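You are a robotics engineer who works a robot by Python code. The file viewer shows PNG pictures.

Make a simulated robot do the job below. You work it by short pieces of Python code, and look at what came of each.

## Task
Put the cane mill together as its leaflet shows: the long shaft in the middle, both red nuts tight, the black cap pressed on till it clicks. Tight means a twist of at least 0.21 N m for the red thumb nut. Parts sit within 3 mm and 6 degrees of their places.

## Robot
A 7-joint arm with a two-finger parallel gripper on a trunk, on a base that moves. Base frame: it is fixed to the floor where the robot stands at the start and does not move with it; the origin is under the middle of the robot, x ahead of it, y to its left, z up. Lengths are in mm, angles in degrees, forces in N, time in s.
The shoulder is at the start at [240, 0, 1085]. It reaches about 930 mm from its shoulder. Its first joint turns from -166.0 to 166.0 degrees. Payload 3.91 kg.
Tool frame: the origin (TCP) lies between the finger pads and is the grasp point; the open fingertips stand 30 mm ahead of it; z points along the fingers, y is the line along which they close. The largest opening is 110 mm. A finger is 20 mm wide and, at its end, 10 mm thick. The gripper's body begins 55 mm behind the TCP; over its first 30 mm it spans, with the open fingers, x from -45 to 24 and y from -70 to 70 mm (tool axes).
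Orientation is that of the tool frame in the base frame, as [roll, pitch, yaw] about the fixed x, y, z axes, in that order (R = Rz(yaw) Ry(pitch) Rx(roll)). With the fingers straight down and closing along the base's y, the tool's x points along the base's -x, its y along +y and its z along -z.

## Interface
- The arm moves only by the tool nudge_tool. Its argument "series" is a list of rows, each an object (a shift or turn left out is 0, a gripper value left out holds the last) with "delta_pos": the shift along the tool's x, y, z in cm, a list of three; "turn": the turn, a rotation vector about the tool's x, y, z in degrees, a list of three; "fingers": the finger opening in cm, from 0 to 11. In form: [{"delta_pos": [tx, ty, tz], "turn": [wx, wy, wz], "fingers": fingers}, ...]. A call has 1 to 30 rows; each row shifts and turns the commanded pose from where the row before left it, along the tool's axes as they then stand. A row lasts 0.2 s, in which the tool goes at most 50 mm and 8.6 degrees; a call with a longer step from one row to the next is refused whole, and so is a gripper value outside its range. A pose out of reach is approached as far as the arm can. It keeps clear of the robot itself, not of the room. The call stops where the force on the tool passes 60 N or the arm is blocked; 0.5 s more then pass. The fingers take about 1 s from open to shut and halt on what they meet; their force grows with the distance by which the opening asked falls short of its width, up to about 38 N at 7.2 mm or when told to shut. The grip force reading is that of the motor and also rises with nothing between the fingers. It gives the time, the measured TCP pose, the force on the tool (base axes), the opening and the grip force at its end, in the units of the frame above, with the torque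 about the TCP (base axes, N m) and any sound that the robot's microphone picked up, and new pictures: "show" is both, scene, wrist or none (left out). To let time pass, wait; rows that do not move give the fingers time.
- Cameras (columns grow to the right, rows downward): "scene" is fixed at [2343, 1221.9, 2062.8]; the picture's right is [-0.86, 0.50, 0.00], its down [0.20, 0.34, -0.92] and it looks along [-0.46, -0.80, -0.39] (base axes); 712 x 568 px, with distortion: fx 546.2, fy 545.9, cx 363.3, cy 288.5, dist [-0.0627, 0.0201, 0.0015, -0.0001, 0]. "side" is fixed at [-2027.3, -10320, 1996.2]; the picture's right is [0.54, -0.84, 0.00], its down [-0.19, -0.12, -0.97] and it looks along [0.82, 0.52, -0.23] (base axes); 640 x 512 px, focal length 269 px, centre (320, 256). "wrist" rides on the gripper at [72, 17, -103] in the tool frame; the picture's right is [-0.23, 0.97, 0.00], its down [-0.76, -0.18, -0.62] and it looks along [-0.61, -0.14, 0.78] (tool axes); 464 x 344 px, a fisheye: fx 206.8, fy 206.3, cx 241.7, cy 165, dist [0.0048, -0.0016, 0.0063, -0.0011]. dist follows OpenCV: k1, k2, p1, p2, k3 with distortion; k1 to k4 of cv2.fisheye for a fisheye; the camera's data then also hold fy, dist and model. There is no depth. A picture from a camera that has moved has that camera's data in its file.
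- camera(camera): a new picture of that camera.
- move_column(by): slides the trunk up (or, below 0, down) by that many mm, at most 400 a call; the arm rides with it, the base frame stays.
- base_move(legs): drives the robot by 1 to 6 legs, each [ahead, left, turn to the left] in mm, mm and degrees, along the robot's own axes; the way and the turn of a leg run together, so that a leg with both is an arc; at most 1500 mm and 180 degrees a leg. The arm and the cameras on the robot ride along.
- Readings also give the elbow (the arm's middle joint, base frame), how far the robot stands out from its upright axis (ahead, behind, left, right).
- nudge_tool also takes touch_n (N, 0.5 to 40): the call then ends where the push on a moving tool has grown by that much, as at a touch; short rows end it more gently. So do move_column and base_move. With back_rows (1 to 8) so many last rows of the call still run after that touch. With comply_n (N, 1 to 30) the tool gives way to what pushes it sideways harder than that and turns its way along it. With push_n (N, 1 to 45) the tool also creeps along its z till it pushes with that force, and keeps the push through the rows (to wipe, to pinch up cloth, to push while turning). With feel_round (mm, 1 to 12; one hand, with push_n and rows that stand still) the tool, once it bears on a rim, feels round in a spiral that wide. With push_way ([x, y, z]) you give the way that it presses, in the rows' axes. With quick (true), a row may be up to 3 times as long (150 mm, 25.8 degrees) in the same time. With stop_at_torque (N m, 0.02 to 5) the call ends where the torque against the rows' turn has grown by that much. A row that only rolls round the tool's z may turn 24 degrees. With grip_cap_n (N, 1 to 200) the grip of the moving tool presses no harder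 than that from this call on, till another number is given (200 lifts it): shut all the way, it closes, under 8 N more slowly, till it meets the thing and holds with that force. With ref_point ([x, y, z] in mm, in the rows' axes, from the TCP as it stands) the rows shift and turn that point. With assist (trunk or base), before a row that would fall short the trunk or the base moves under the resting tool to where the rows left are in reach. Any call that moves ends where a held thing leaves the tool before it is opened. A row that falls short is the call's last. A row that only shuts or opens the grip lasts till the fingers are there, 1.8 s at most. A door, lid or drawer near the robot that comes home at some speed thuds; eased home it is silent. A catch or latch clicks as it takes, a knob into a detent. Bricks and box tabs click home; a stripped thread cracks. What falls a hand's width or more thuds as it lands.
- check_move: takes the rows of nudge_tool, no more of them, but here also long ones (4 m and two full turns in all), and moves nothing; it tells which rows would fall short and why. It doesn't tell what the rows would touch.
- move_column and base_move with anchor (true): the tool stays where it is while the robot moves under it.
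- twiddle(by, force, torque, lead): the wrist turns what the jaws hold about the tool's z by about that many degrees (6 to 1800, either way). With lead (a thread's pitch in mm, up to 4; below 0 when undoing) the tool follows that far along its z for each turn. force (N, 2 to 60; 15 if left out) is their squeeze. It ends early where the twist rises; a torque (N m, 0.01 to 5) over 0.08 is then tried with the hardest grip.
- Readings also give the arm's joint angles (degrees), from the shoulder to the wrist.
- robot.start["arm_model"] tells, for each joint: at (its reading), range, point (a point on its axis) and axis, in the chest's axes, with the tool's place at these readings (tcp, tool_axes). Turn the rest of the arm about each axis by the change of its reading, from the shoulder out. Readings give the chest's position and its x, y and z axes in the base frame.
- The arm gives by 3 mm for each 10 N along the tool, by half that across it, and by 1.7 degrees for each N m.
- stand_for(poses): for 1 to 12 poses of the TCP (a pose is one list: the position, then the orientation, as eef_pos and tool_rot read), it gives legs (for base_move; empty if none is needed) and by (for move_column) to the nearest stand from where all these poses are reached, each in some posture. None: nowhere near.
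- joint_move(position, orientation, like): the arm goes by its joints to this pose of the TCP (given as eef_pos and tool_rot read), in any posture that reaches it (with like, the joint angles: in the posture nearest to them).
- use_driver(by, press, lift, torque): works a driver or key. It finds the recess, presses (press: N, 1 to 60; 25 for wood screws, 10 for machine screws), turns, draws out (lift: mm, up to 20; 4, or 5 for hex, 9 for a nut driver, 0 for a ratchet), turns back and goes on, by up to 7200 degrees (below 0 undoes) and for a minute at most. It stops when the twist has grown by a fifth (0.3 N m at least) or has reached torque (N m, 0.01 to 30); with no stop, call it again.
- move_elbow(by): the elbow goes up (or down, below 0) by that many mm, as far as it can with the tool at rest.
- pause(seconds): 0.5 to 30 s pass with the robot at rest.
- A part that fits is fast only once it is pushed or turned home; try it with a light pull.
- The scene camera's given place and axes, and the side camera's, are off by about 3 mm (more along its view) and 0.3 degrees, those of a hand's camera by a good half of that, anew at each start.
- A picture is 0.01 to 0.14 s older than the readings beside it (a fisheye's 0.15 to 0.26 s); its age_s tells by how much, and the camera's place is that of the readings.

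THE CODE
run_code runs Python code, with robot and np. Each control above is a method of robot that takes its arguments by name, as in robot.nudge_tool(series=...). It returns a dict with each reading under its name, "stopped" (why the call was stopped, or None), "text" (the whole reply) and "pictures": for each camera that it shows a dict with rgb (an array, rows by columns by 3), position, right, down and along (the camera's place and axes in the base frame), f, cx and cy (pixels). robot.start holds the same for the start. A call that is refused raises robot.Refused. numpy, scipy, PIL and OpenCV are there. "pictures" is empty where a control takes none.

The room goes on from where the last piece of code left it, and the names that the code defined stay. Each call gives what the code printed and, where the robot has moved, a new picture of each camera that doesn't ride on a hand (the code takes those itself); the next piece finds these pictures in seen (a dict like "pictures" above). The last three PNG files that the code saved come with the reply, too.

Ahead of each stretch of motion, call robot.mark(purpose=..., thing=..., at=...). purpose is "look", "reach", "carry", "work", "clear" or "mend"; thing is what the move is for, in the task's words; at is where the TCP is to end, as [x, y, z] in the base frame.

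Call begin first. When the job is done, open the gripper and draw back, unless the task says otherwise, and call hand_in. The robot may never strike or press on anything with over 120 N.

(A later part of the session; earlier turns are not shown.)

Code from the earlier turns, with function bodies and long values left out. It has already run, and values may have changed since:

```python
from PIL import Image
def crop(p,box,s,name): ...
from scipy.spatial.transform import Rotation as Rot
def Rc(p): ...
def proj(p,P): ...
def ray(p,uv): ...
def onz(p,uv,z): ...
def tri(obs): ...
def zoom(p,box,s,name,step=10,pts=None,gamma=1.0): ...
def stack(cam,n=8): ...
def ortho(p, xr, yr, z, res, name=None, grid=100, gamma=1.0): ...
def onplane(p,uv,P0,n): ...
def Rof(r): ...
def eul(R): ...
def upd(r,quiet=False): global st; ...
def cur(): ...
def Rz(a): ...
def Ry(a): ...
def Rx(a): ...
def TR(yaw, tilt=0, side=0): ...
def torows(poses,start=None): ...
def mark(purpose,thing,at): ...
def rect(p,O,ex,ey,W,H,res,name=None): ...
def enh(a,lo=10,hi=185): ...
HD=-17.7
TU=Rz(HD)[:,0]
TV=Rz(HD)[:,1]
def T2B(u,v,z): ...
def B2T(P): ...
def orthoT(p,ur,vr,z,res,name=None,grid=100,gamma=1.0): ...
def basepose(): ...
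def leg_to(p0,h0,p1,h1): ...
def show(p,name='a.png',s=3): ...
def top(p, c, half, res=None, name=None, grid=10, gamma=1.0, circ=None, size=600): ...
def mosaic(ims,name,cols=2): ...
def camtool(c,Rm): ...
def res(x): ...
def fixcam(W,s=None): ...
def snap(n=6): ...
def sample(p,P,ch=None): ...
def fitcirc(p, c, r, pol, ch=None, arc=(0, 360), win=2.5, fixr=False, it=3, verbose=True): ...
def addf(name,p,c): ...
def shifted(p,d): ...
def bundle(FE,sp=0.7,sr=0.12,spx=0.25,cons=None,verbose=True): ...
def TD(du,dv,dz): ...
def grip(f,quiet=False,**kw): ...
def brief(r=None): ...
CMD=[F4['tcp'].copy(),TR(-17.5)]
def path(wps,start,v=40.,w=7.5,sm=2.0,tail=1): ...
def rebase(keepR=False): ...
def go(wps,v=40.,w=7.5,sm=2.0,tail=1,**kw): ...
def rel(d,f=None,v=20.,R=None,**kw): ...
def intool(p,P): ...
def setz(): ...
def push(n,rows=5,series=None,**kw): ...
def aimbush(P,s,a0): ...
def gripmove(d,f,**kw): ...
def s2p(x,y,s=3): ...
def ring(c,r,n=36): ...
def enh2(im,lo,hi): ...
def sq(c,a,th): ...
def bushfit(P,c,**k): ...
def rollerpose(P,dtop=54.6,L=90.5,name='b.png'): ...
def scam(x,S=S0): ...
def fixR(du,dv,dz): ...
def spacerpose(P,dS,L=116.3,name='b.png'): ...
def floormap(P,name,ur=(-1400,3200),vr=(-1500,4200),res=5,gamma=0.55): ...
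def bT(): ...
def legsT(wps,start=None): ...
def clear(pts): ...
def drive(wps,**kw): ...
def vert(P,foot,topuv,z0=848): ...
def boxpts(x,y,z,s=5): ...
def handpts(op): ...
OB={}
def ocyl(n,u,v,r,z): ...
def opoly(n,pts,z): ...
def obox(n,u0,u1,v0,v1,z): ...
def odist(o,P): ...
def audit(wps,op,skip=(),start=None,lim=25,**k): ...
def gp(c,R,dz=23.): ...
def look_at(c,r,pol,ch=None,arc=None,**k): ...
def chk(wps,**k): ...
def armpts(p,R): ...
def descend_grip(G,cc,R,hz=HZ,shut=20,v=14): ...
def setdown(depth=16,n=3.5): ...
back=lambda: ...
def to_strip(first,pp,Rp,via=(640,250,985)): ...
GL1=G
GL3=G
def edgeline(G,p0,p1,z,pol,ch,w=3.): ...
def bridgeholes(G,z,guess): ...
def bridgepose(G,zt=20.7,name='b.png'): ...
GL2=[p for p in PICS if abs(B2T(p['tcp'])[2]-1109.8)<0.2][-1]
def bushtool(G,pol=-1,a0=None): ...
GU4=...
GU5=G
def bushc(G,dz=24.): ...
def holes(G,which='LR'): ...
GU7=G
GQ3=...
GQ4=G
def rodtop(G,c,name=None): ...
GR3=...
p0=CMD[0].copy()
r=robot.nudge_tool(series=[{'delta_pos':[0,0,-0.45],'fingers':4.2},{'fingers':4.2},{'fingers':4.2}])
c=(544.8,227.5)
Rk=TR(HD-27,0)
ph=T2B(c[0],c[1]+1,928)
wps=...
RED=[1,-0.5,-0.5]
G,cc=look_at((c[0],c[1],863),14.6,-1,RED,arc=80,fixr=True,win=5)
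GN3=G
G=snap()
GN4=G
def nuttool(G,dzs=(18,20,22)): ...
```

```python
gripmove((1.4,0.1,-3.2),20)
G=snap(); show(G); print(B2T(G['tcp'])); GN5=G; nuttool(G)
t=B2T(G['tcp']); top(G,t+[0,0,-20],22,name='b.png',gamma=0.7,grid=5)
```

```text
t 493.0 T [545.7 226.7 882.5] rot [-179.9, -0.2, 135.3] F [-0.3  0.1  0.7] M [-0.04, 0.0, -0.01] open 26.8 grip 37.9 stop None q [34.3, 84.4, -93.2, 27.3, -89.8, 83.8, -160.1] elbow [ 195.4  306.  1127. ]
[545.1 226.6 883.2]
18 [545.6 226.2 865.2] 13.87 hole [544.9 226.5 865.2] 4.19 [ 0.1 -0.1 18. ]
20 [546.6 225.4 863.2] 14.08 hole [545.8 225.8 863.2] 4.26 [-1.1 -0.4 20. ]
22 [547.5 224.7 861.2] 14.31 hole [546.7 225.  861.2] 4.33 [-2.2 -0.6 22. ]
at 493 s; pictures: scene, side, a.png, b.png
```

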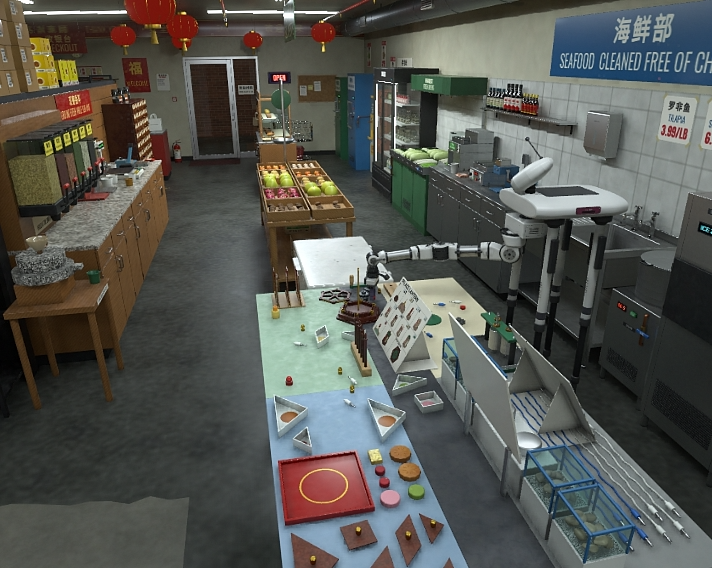

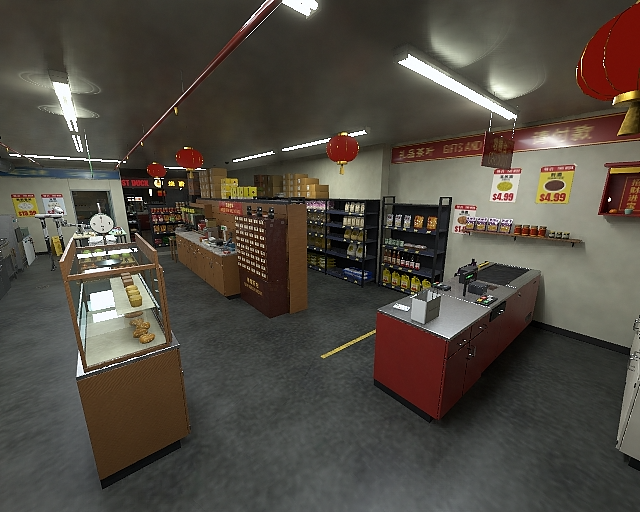

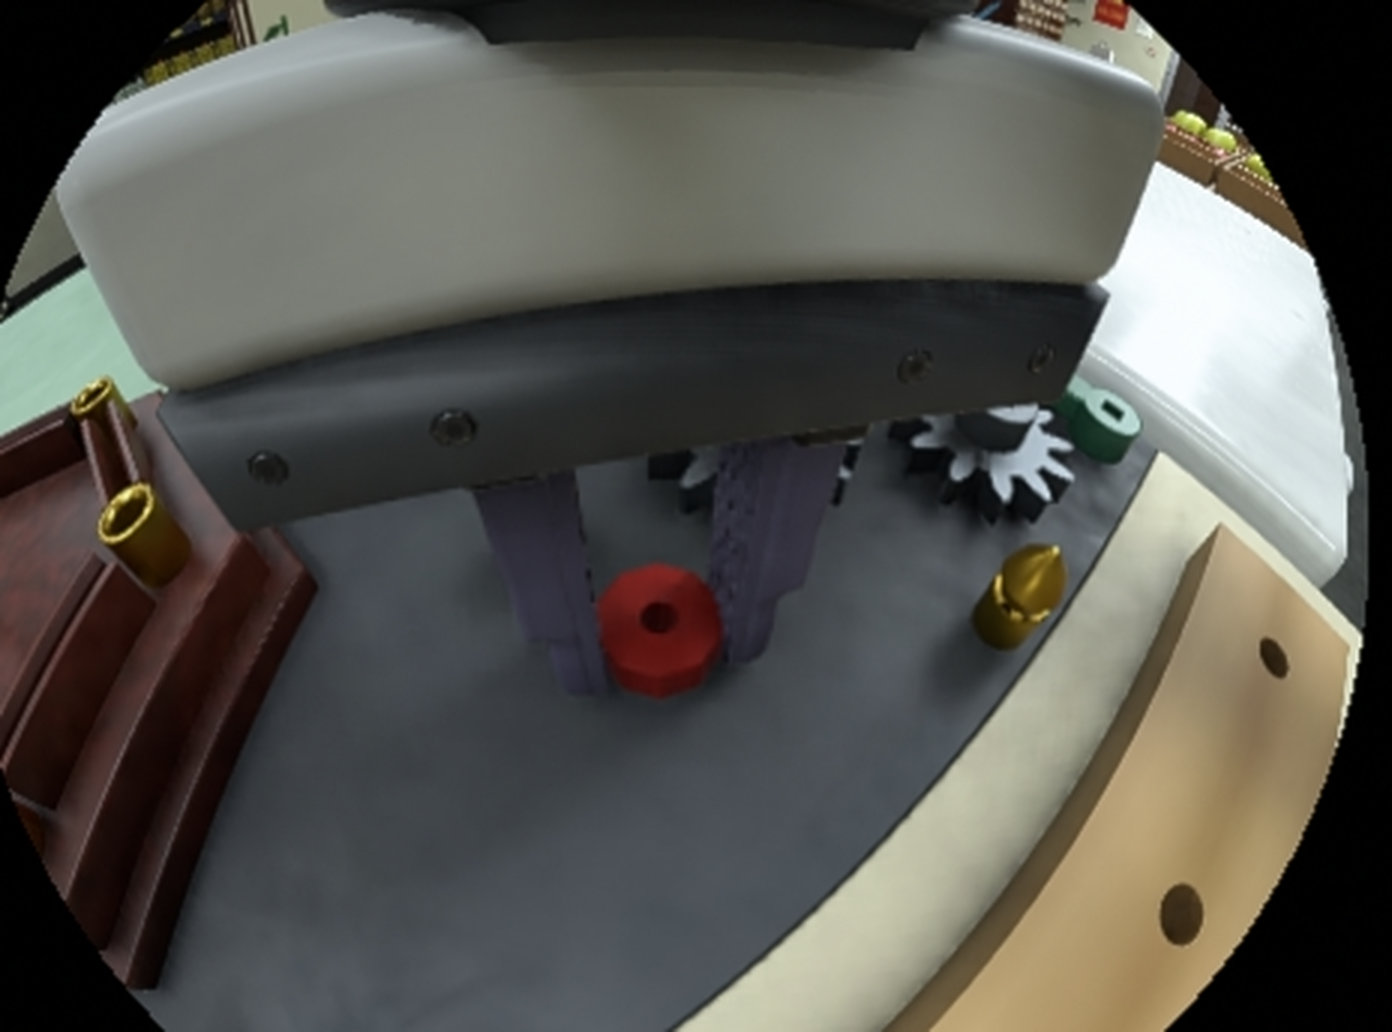

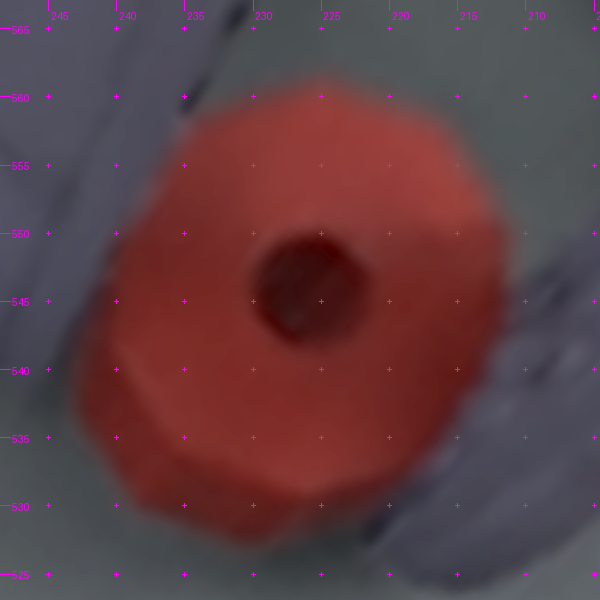

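```python
def crop(p,box,s=2): return Image.fromarray(p['rgb']).rotate(180).resize((1392,1032),Image.LANCZOS).crop(box).resize(((box[2]-box[0])*s,(box[3]-box[1])*s),Image.BICUBIC)
X,e=tri([(GL1,s2p(540,972)),(GL2,s2p(522,976)),(GL3,s2p(458,980))]); print('bottom corner',B2T(X),e)
X,e=tri([(GL1,s2p(349,512)),(GQ3,s2p(22,519))]); print('top corner',B2T(X),e)
X,e=tri([(GL1,s2p(499,706)),(GL2,s2p(484,681)),(GL3,s2p(428,574)),(GQ3,s2p(343,742))]); print('foot far corner',B2T(X),e)
mosaic([crop(GL1,(200,420,500,720)),crop(GQ3,(0,420,300,720))],'a.png')
S=seen['scene']; Image.fromarray(S['rgb']).crop((420,260,620,480)).resize((1000,1100),Image.LANCZOS).save('b.png')
```

```text
bottom corner [  74.5 1162.7  841.3] [array([ 0.2, -0.5]), array([-0.4,  0.4]), array([0.2, 0.2])]
top corner [ 220.8 1160.5 1114.4] [array([-0.1,  0.3]), array([ 0.1, -0.4])]
foot far corner [ 262.6 1160.3  853.5] [array([-0.7, -0.4]), array([-0. ,  0.8]), array([ 0.5, -0.9]), array([0.5, 0.3])]
at 493 s; pictures: a.png, b.png
```

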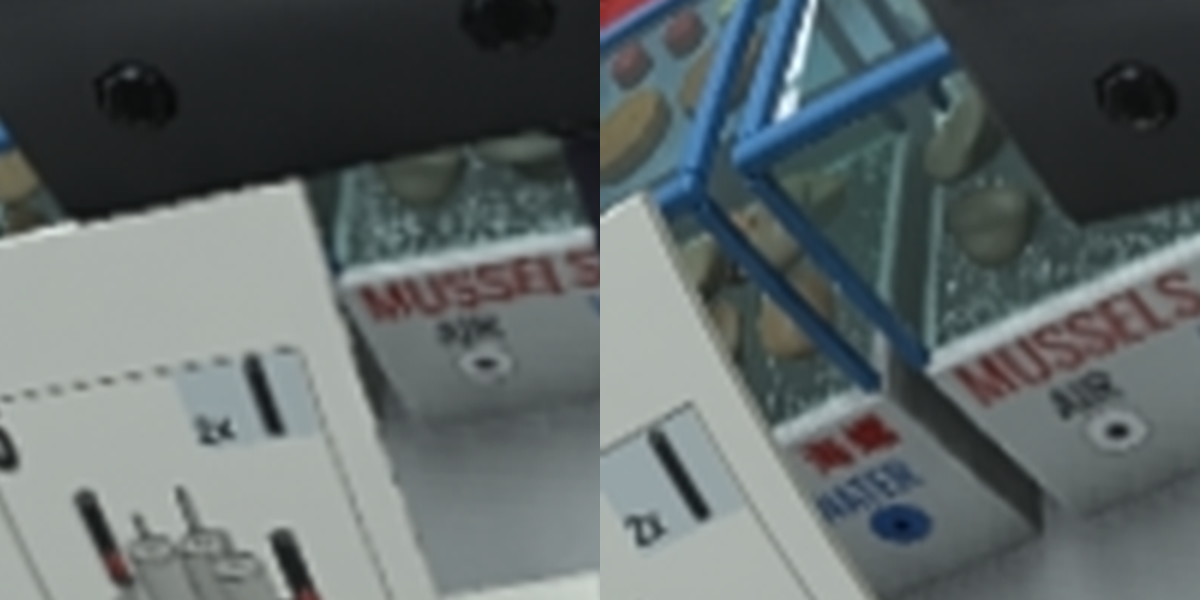

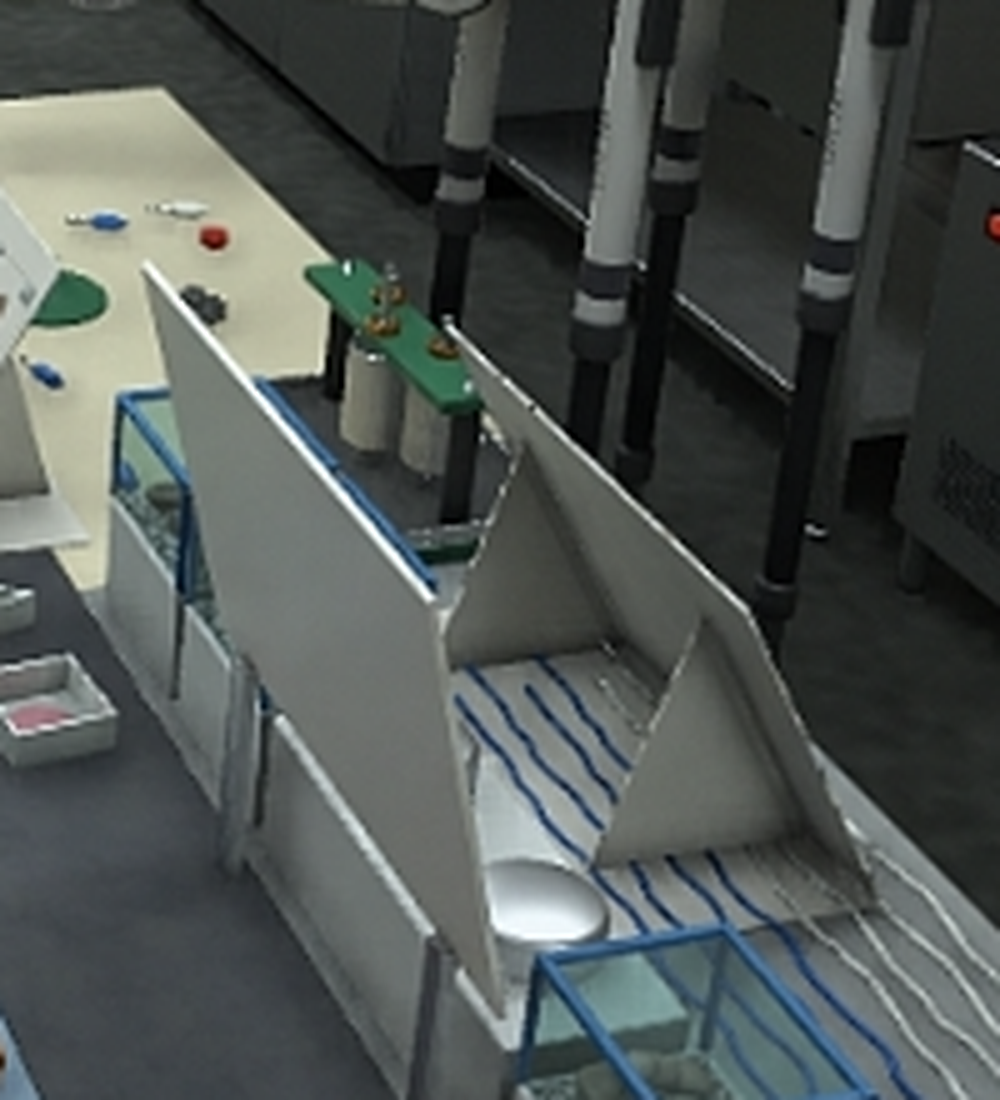

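```python
del OB['nutS']
obox('mill leaflet',205,240,1160,1600,1115); obox('mill leaflet lo',70,265,1160,1600,1085)
CMD[0]=G['tcp'].copy()
Rm=TR(HD+60,0)
wps=[(CMD[0]+TD(-3,0,45),None,None,25),(T2B(440,360,1005),TR(HD-20,0)),(T2B(235,690,1105),TR(HD+15,0)),(T2B(135,940,1120),TR(HD+50,0)),(T2B(142,1050,1105),Rm,None,35),(T2B(144.5,1067.5,1062),Rm,None,16)]
audit(wps,28,v=43); chk(wps,v=43)
mark('carry','red thumb nut',T2B(145,1067.5,1040))
go(wps,v=43,tail=0)
G=snap(); show(G); GN6=G; print(B2T(G['tcp'])); nuttool(G,(19.3,))
mosaic([top(G,(145,1067.5,1011.5),14,size=500,grid=5),top(G,(145,1067.5,1000),14,size=500,grid=5)],'b.png')
```

```text
rows 31 max stretch 714 {('capS', 'hand'): (14, 0), ('gear2S', 'hand'): (21, 0), ('shaftM', 'hand'): (24, 23), ('rodL', 'hand'): (22, 29)}
in reach
t 499.5 T [ 147.9 1067.6 1062.7] rot [179.3, 0.0, -138.0] F [-0.7  0.4 -0.3] M [0.03, -0.06, 0.03] open 27.0 grip 36.7 stop None q [-34.2, 100.5, -89.7, 61.7, -80.3, 94.8, -143.5] elbow [ 153.   703.6 1228. ]
   err [3.4 0.1 0.7] [ 0.4  0.6 -0.3]
[ 148.6 1066.8 1063.4]
19.3 [ 149.2 1067.9 1044.1] 13.96 hole [ 148.9 1067.4 1044.1] 4.34 [-0.7 -0.2 19.3]
at 500 s; pictures: scene, side, a.png, b.png
```

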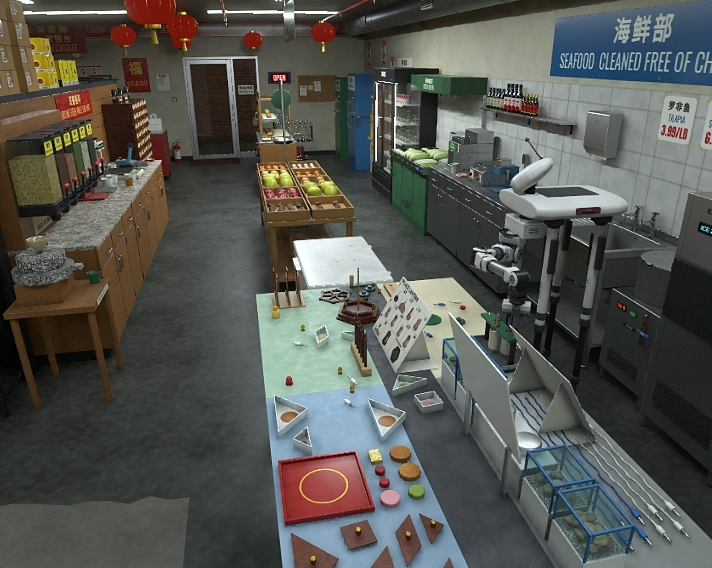

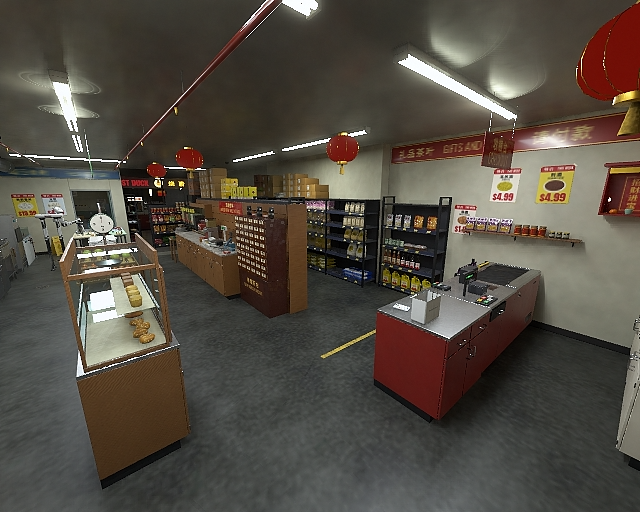

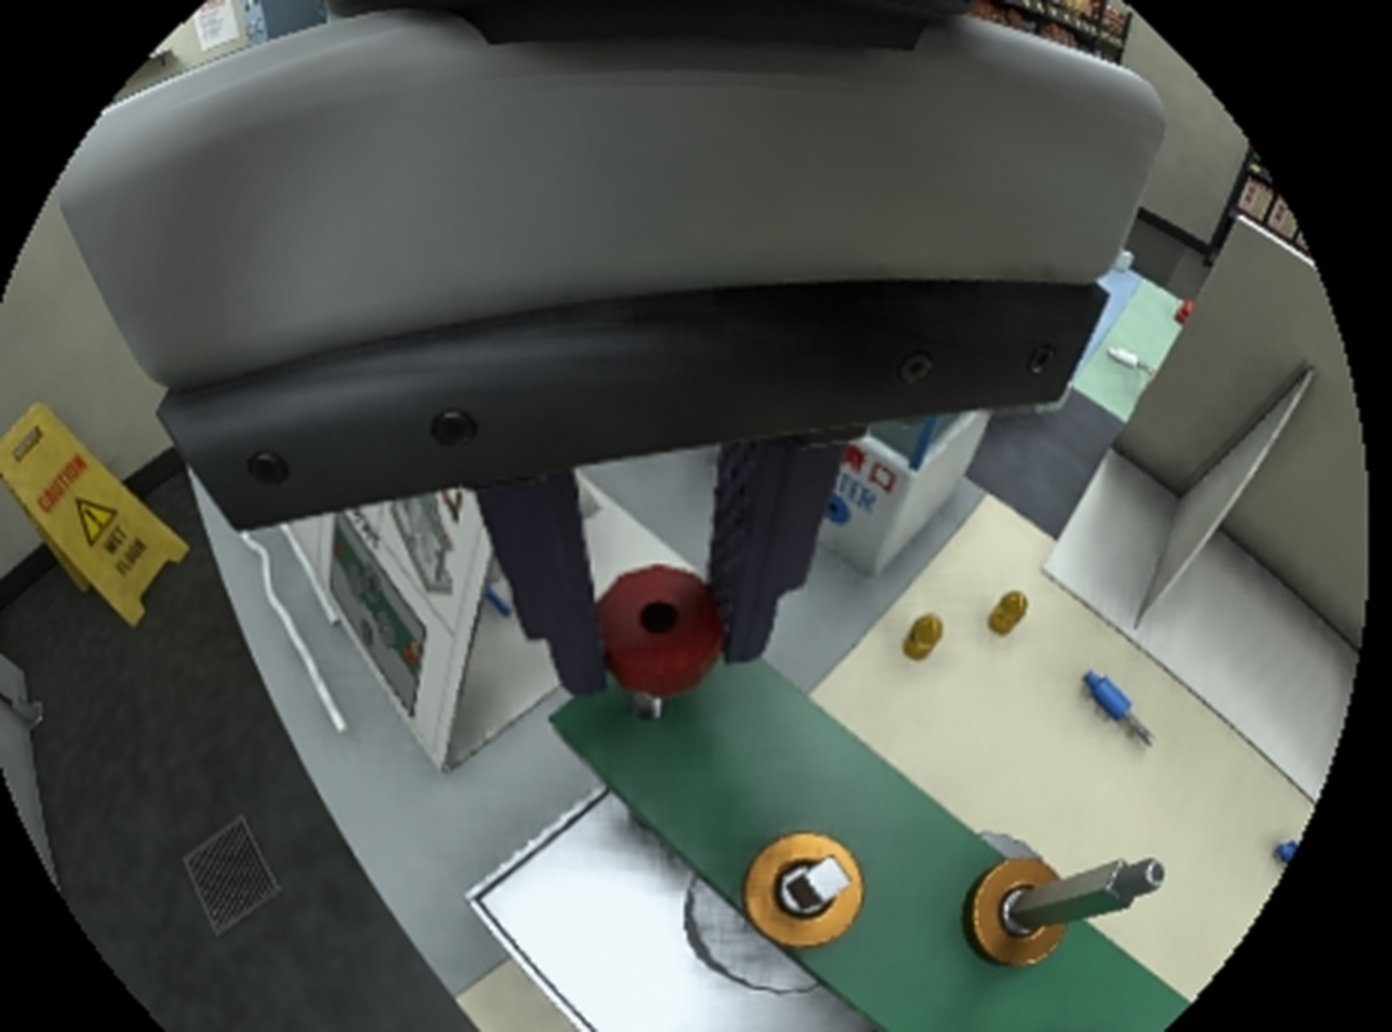

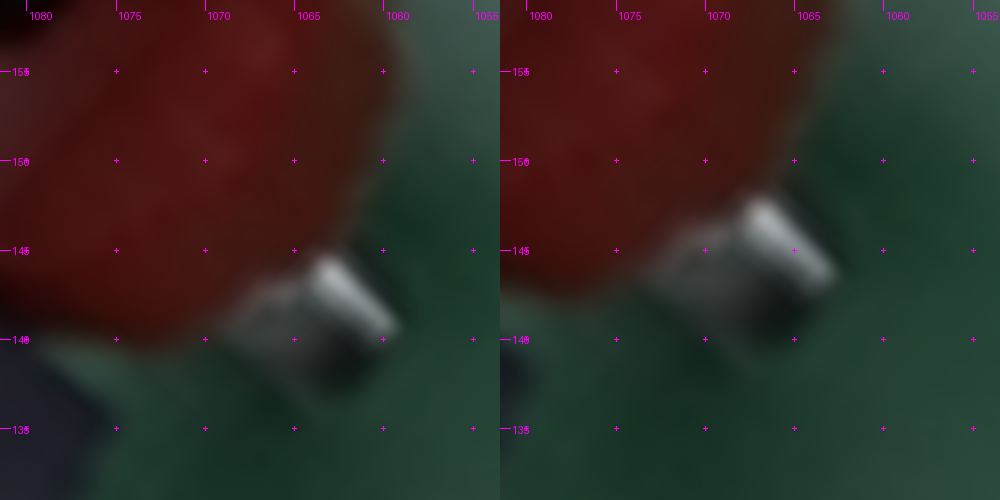

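```python
def bushland(G,which='LMR',z=1008.5,show_=True):
    D={'M':(166,950),'L':(135,1001.4),'R':(136.5,897.6)}; cam=B2T(G['position']); out={}; ims=[]
    for k in which:
        c=D[k]; a=np.degrees(np.arctan2(c[1]-cam[1],c[0]-cam[0]))
        cc,r=fitcirc(G,(c[0],c[1],z),15,-1,[1,0,-1],arc=(a-100,a+100),win=3,verbose=False); out[k]=cc; print(k,np.round(cc,2),round(r,2))
        ims.append(top(G,cc,20,size=400,grid=5,circ=[(cc[0],cc[1],r)]))
    if show_: mosaic(ims,'b.png',cols=3)
    return out
B=bushland(G,'LM'); print(B['L']+[9.2,66.2,0],B['M']+[-21.4,117.8,0])
B=bushland(GR3,'LM',show_=False); print(B['L']+[9.2,66.2,0],B['M']+[-21.4,117.8,0])
for p in (GR3,GU4,GU5,GU7,GQ3,GQ4):
    print(fitcirc(p,(144.7,1067.7,1011.5),3.2,-1,[1,-0.3,0.3],win=2,verbose=False))
```

```text
L [ 134.6 1000.7 1008.5] 14.74
M [ 167.3  949.8 1008.5] 14.91
[ 143.8 1066.9 1008.5] [ 145.9 1067.6 1008.5]
L [ 134.1 1002.6 1008.5] 14.76
M [ 166.8  951.5 1008.5] 14.87
[ 143.3 1068.8 1008.5] [ 145.4 1069.3 1008.5]
(array([ 143.8, 1069.5, 1011.5]), np.float64(2.853041173564501))
(array([ 145. , 1067.3, 1011.5]), np.float64(2.937932453322078))
(array([ 144.4, 1068.1, 1011.5]), np.float64(2.9749329408870926))
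(array([ 144.5, 1068.6, 1011.5]), np.float64(2.9518841797835846))
(array([ 144.6, 1068.1, 1011.5]), np.float64(3.173506149412995))
(array([ 144.6, 1067.5, 1011.5]), np.float64(3.008577442185101))
at 500 s; pictures: b.png
```

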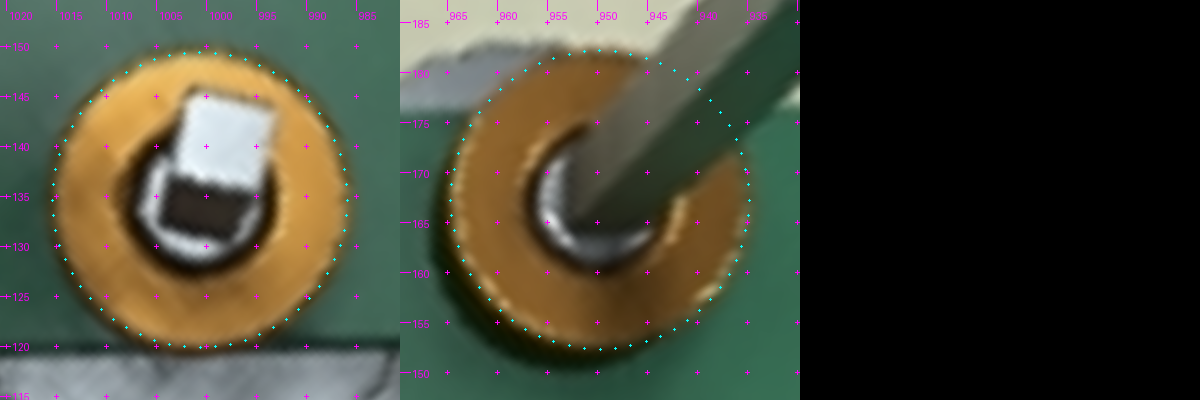

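```python
p0=CMD[0].copy(); fixR(0,0,0)
Rn=Rot.from_rotvec(-0.25*TU-0.35*TV,degrees=True).as_matrix()@CMD[1]
r=go([(p0+TD(-3.6,0,-8),Rn,None,4),(p0+TD(-3.6,0,-14),Rn,None,3)],sm=0,tail=1,touch_n=5)
G=snap(); show(G); GN7=G; print(B2T(G['tcp'])); nuttool(G,(19.3,))
B=bushland(G,'LM'); print(B['L']+[9.7,66.9,0],B['M']+[-23,118,0])
print(np.degrees(np.array([G['R'][:,2]@TU,G['R'][:,2]@TV])))
```

```text
t 500.9 T [ 144.7 1066.8 1048.6] rot [-179.8, -0.4, -138.0] F [-0.7  0.1 -0.5] M [-0.01, -0.02, 0.05] open 27.0 grip 36.9 stop None q [-34.4, 99.8, -90.4, 62.5, -80.9, 94.3, -142.7] elbow [ 154.7  706.  1221. ]
   err [ 3.8 -0.7  0.6] [-0.2  0.4 -0.3]
[ 145.  1066.3 1049.3]
19.3 [ 145.7 1066.8 1030. ] 14.14 hole [ 145.4 1066.7 1030. ] 4.3 [-0.7 -0.1 19.3]
L [ 134.5 1000.  1008.5] 14.58
M [ 166.6  949.7 1008.5] 14.79
[ 144.2 1066.9 1008.5] [ 143.6 1067.7 1008.5]
[-0.1 -0.4]
at 501 s; pictures: scene, side, a.png, b.png
```

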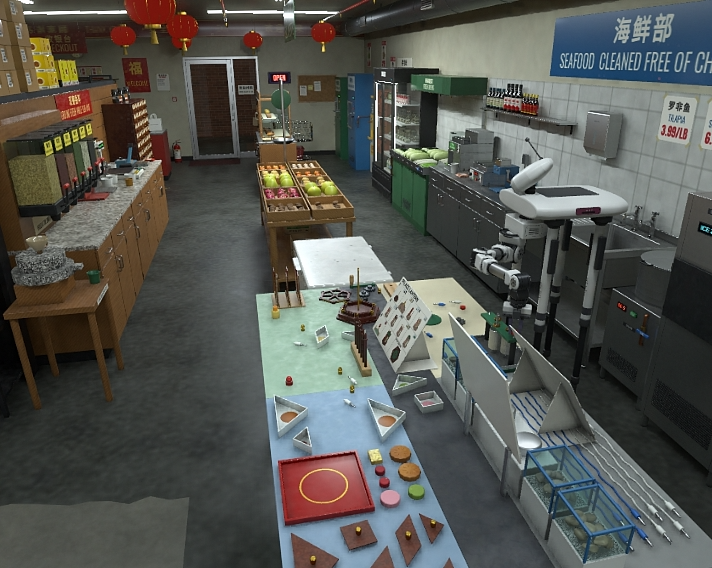

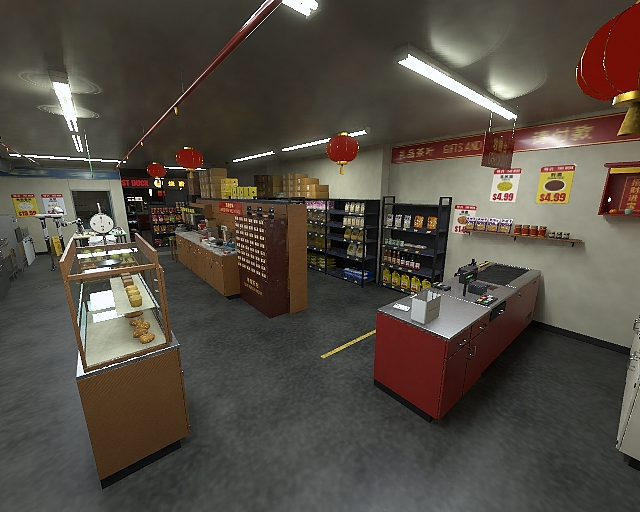

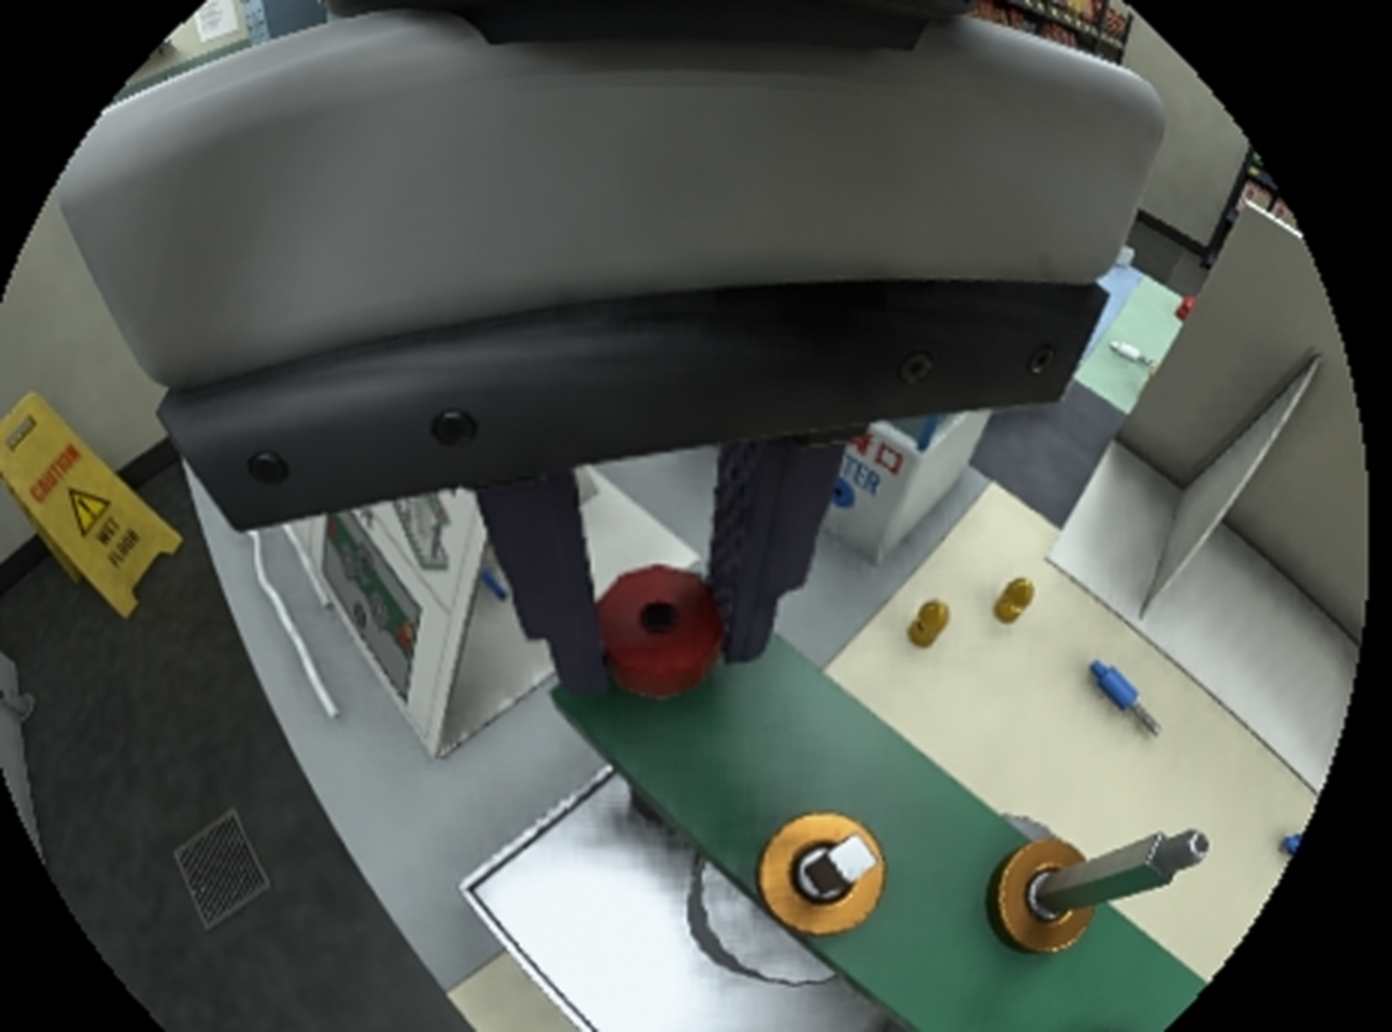

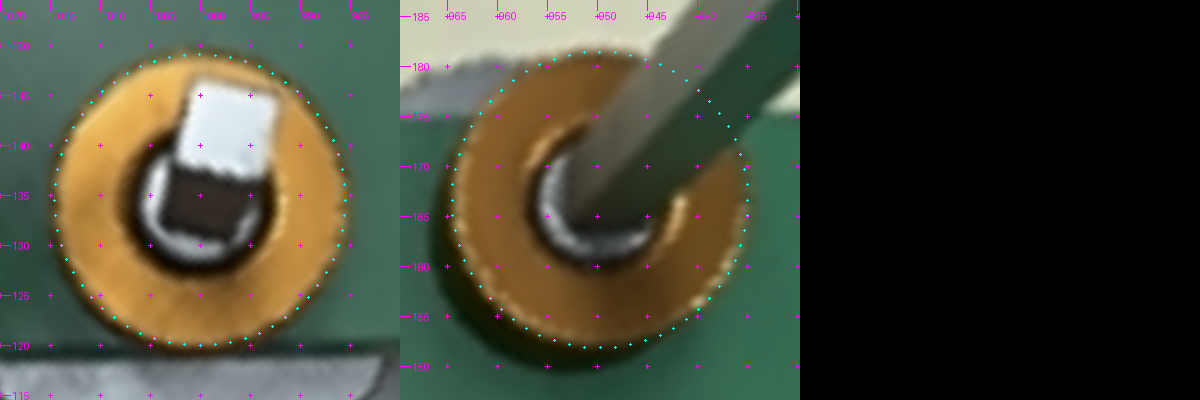

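```python
p0=CMD[0].copy()
r=go([(p0+TD(-1.1,0.4,-2),None,None,2),(p0+TD(-1.1,0.4,-18),None,None,2)],sm=0,tail=1,touch_n=5)
G=snap(); show(G); GN8=G; print(B2T(G['tcp'])); nuttool(G,(19.3,))
print(r['text'])
```

```text
>> stopped in row 8: the force on the tool changed by as much as was asked; the commanded pose now lies on the row's line, as far along as the tool got
STOPPED stopped in row 8: the force on the tool changed by as much as was asked; the commanded pose now lies on the row's line, as far along as the tool got
t 503.0 T [ 144.4 1068.5 1040.8] rot [-179.8, -0.4, -138.0] F [1. 0. 0.] M [0.01, 0.0, 0.04] open 27.0 grip 37.1 stop stopped in row 8: the force on the tool changed by as much as was asked; the commanded pose now lies on the row's line, as far along as the tool got q [-34.5, 99.1, -90.9, 62.7, -81.3, 93.6, -142.7] elbow [ 152.8  710.9 1218.6]
   err [ 4.6  0.6 10.8] [-0.2  0.4 -0.3]
[ 144.1 1068.2 1041. ]
19.3 [ 145.  1068.9 1021.7] 13.98 hole [ 144.5 1068.6 1021.7] 4.27 [-0.7 -0.1 19.3]
clock: 503.0
eef_pos: [800.4, -185.0, 1040.8]
tool_rot: [-179.8, -0.4, -138.0]
wrist_force: [1.0, -0.3, 0.0]
ft_torque: [0.01, 0.0, 0.04]
opening: 27.0
grip_force: 37.1
joint angles: [-34.5, 99.1, -90.9, 62.7, -81.3, 93.6, -142.7]
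elbow: [699.7, -528.2, 1218.6]
joints allow a turn about the tool's z of: [320.0, -30.0]
trunk travel left (down, up): [-677.0, 5.0]
robot x, y, heading: [140.4, -593.2, -17.7]
stands out: [583.0, 340.0, 639.0, 340.0]
chest position: [274.0, -633.8, 1162.0]
chest axes: [[0.9511, -0.3089, 0.0], [0.3089, 0.9511, 0.0], [0.0, 0.0, 1.0]]
stopped in row 8: the force on the tool changed by as much as was asked; the commanded pose now lies on the row's line, as far along as the tool got
at 503 s; pictures: scene, side, a.png
```

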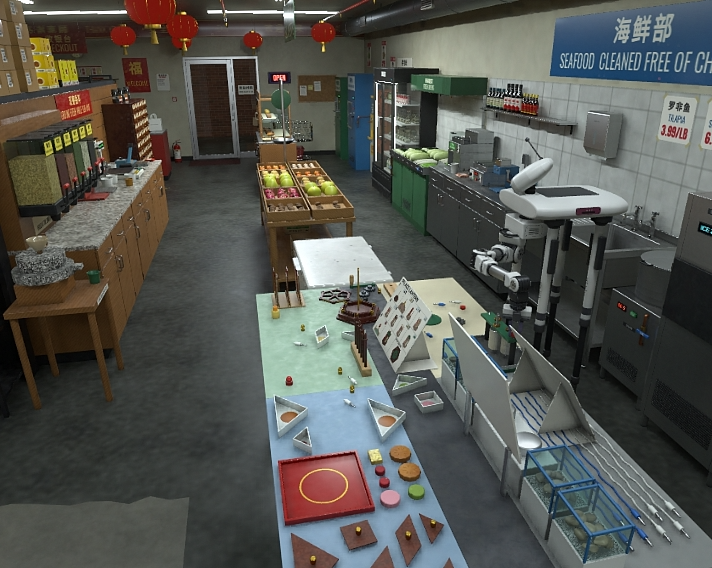

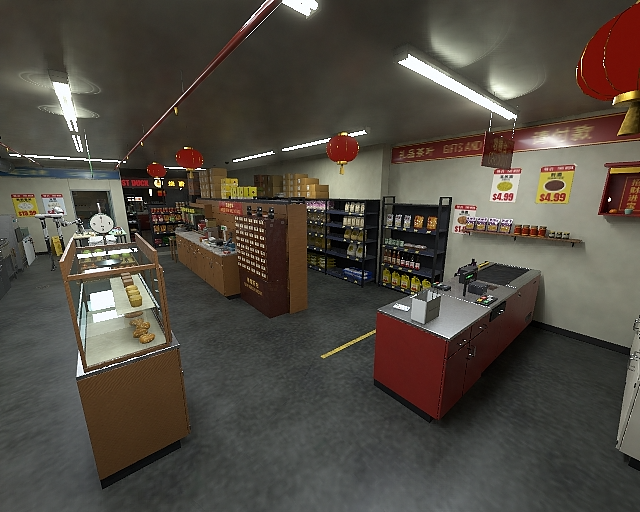

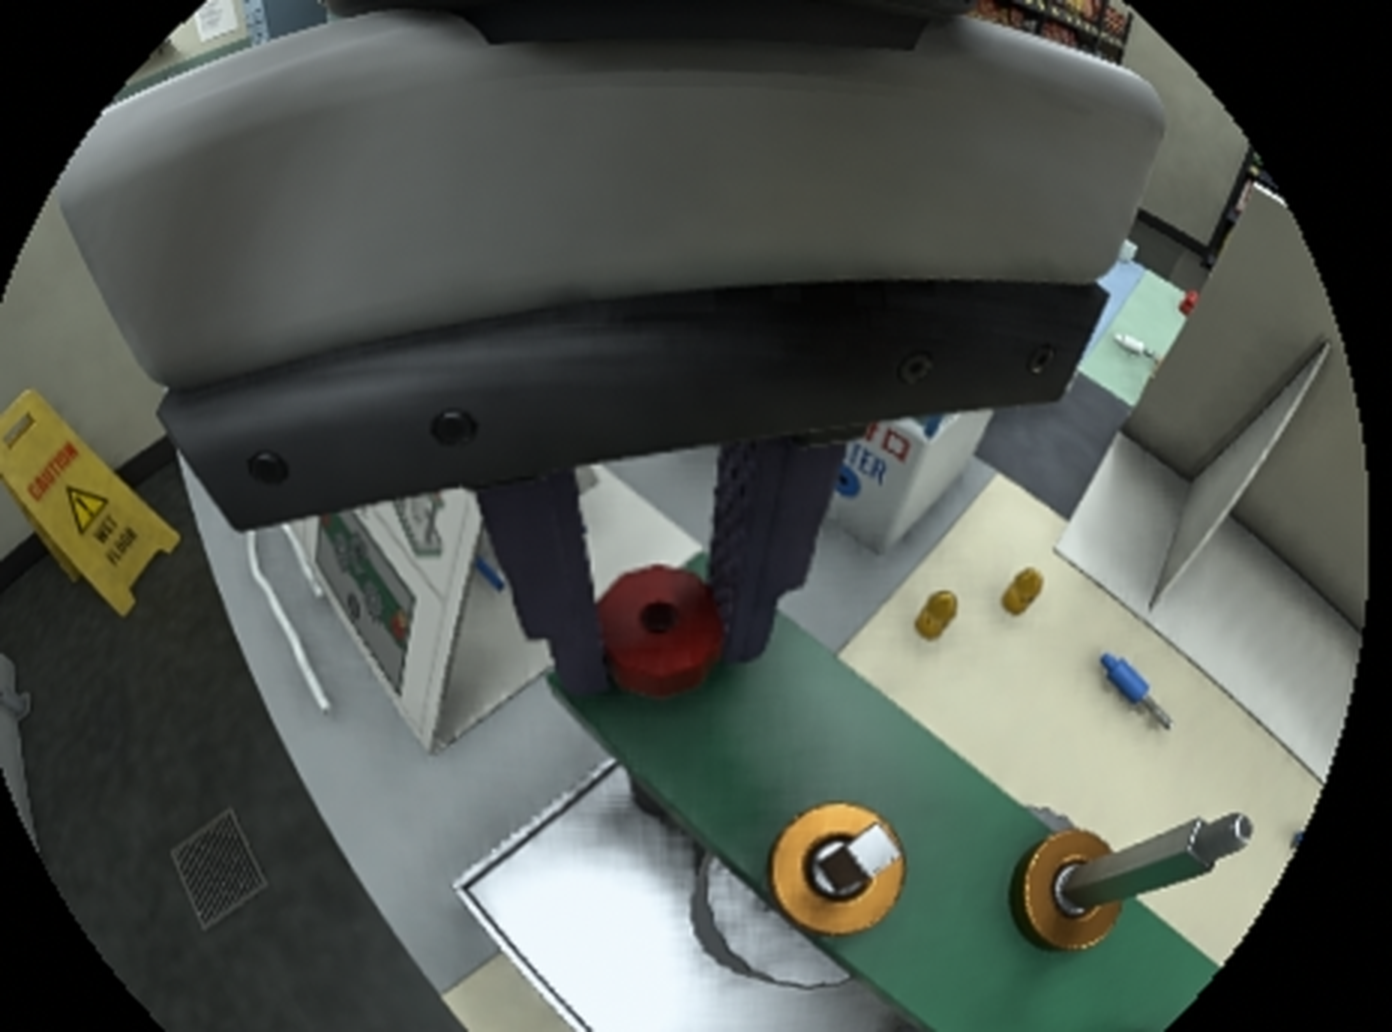

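```python
mark('work','red thumb nut',T2B(144.3,1068,1034))
def rollrows(deg,step=15):
    n=int(np.ceil(abs(deg)/step)); return [{'turn':[0,0,deg/n]} for i in range(n)]
r=robot.nudge_tool(series=[{'delta_pos':[0,0,0]}]*2+rollrows(120,12),push_n=4,stop_at_torque=0.15); upd(r)
brief()
G=snap(); show(G); GN9=G; print(B2T(G['tcp'])); nuttool(G,(19.3,))
```

```text
clock: 505.9 | eef_pos: [801.5, -186.3, 1039.6] | tool_rot: [-179.7, -0.2, 101.9] | wrist_force: [1.9, -1.3, 5.7] | ft_torque: [-0.05, 0.01, 0.06] | opening: 27.0 | grip_force: 37.6 | joint angles: [-34.3, 101.9, -95.6, 63.2, -76.6, 90.4, -22.9] | elbow: [697.7, -532.2, 1233.6] | joints allow a turn about the tool's z of: [200.0, -150.0] | trunk travel left (down, up): [-677.0, 5.0] | robot x, y, heading: [140.4, -593.2, -17.7] | stands out: [585.0, 340.0, 686.0, 340.0] | chest position: [273.9, -633.9, 1162.1] | chest axes: [[0.9511, -0.3089, 0.0001], [0.3089, 0.9511, 0.0002], [-0.0002, -0.0002, 1.0]]
t 505.9 T [ 145.8 1067.6 1039.6] rot [-179.7, -0.2, 101.9] F [ 2.2 -0.7  5.7] M [-0.05, 0.01, 0.06] open 27.0 grip 37.6 stop None q [-34.3, 101.9, -95.6, 63.2, -76.6, 90.4, -22.9] elbow [ 152.1  706.5 1233.6]
[ 145.4 1067.4 1040.2]
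19.3 [ 145.8 1065.9 1020.9] 13.88 hole [ 145.6 1066.7 1020.9] 4.27 [-0.8 -0.1 19.3]
at 506 s; pictures: scene, side, a.png
```

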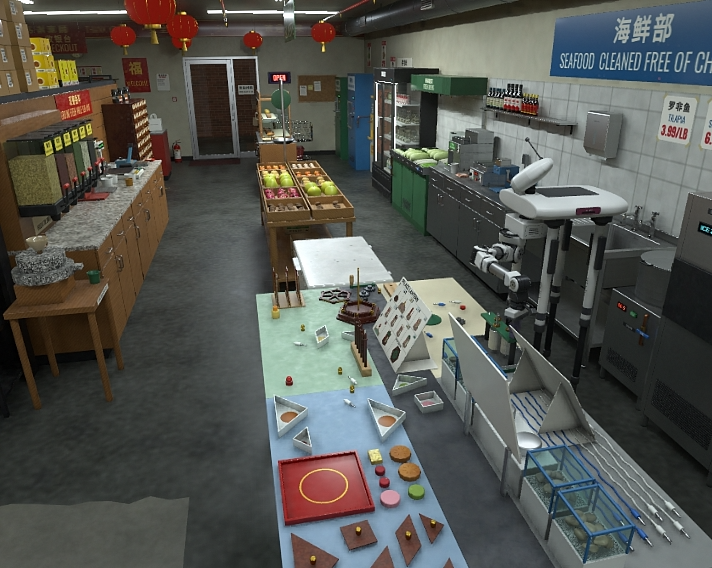

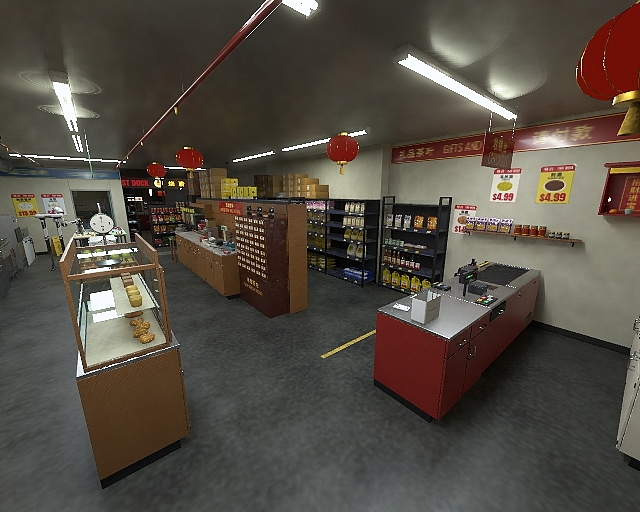

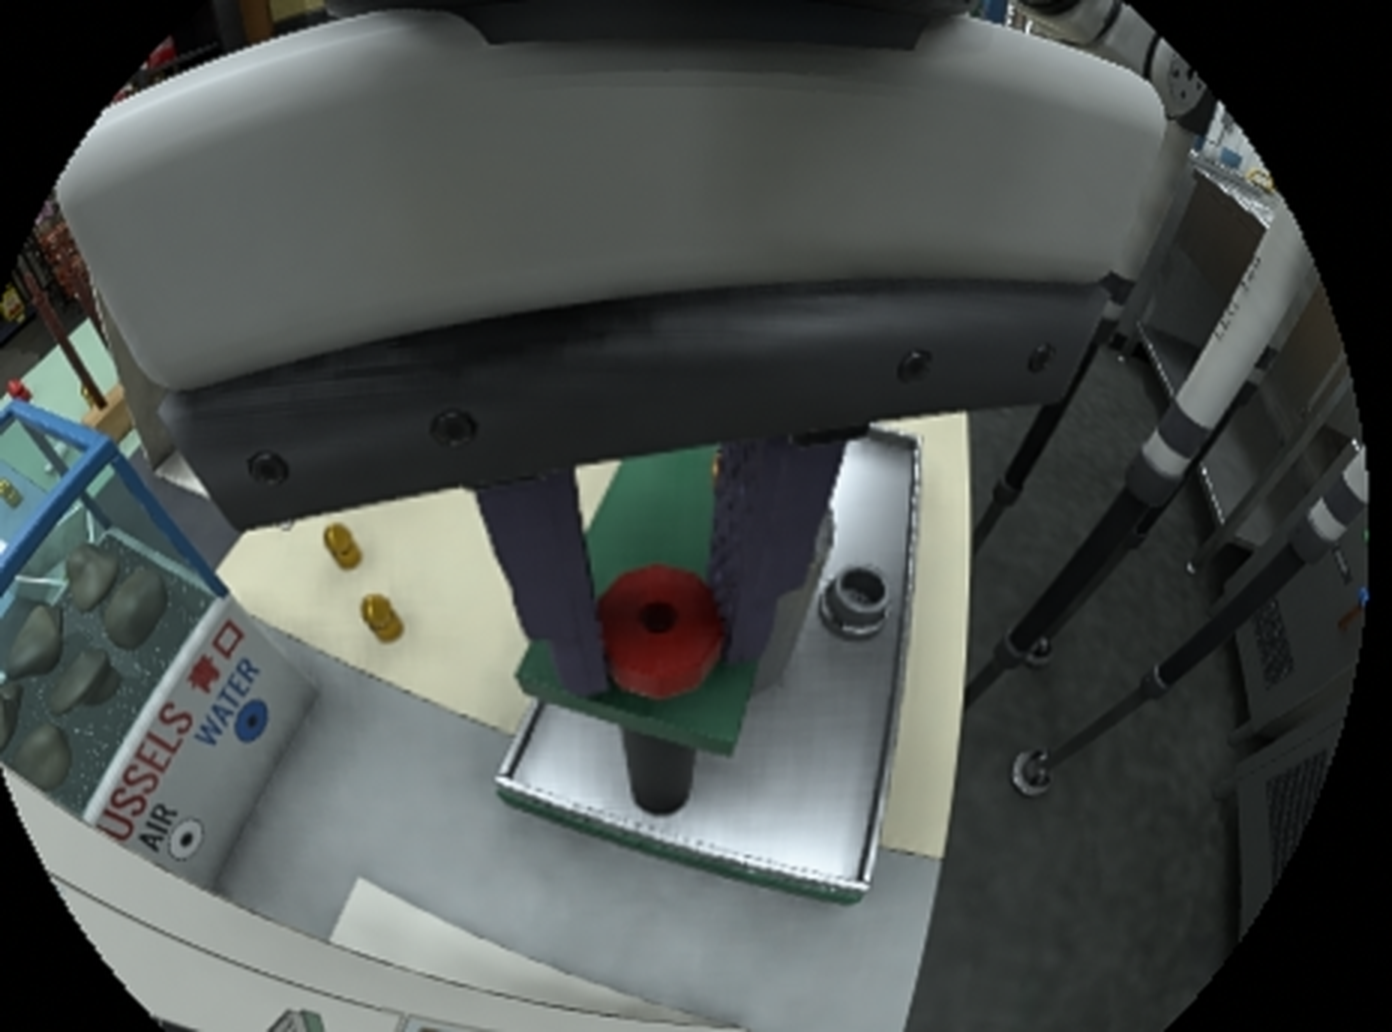

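```python
r=robot.nudge_tool(series=rollrows(180,18),push_n=4,stop_at_torque=0.15); upd(r)
brief()
G=snap(); show(G); GN10=G; print(B2T(G['tcp'])); nuttool(G,(19.3,))
```

```text
clock: 508.4 | eef_pos: [800.7, -185.0, 1038.2] | tool_rot: [-179.9, -0.1, -78.0] | wrist_force: [-0.4, -1.2, 3.2] | ft_torque: [0.15, -0.13, 0.01] | opening: 27.0 | grip_force: 37.6 | joint angles: [-36.1, 109.0, -108.0, 63.1, -64.9, 83.6, 154.7] | elbow: [687.6, -524.6, 1268.1] | joints allow a turn about the tool's z of: [20.0, -330.0] | trunk travel left (down, up): [-677.0, 5.0] | robot x, y, heading: [140.4, -593.2, -17.7] | stands out: [579.0, 340.0, 639.0, 340.0] | chest position: [273.8, -633.9, 1162.0] | chest axes: [[0.9511, -0.3089, 0.0002], [0.3089, 0.9511, 0.0002], [-0.0002, -0.0002, 1.0]]
t 508.4 T [ 144.7 1068.6 1038.2] rot [-179.9, -0.1, -78.0] F [-0.  -1.3  3.2] M [0.15, -0.13, 0.01] open 27.0 grip 37.6 stop None q [-36.1, 109.0, -108.0, 63.1, -64.9, 83.6, 154.7] elbow [ 140.2  710.7 1268.1]
[ 144.9 1067.8 1039.1]
19.3 [ 144.5 1069.1 1019.8] 14.0 hole [ 144.6 1068.5 1019.8] 4.23 [-0.8 -0.1 19.3]
at 508 s; pictures: scene, side, a.png
```

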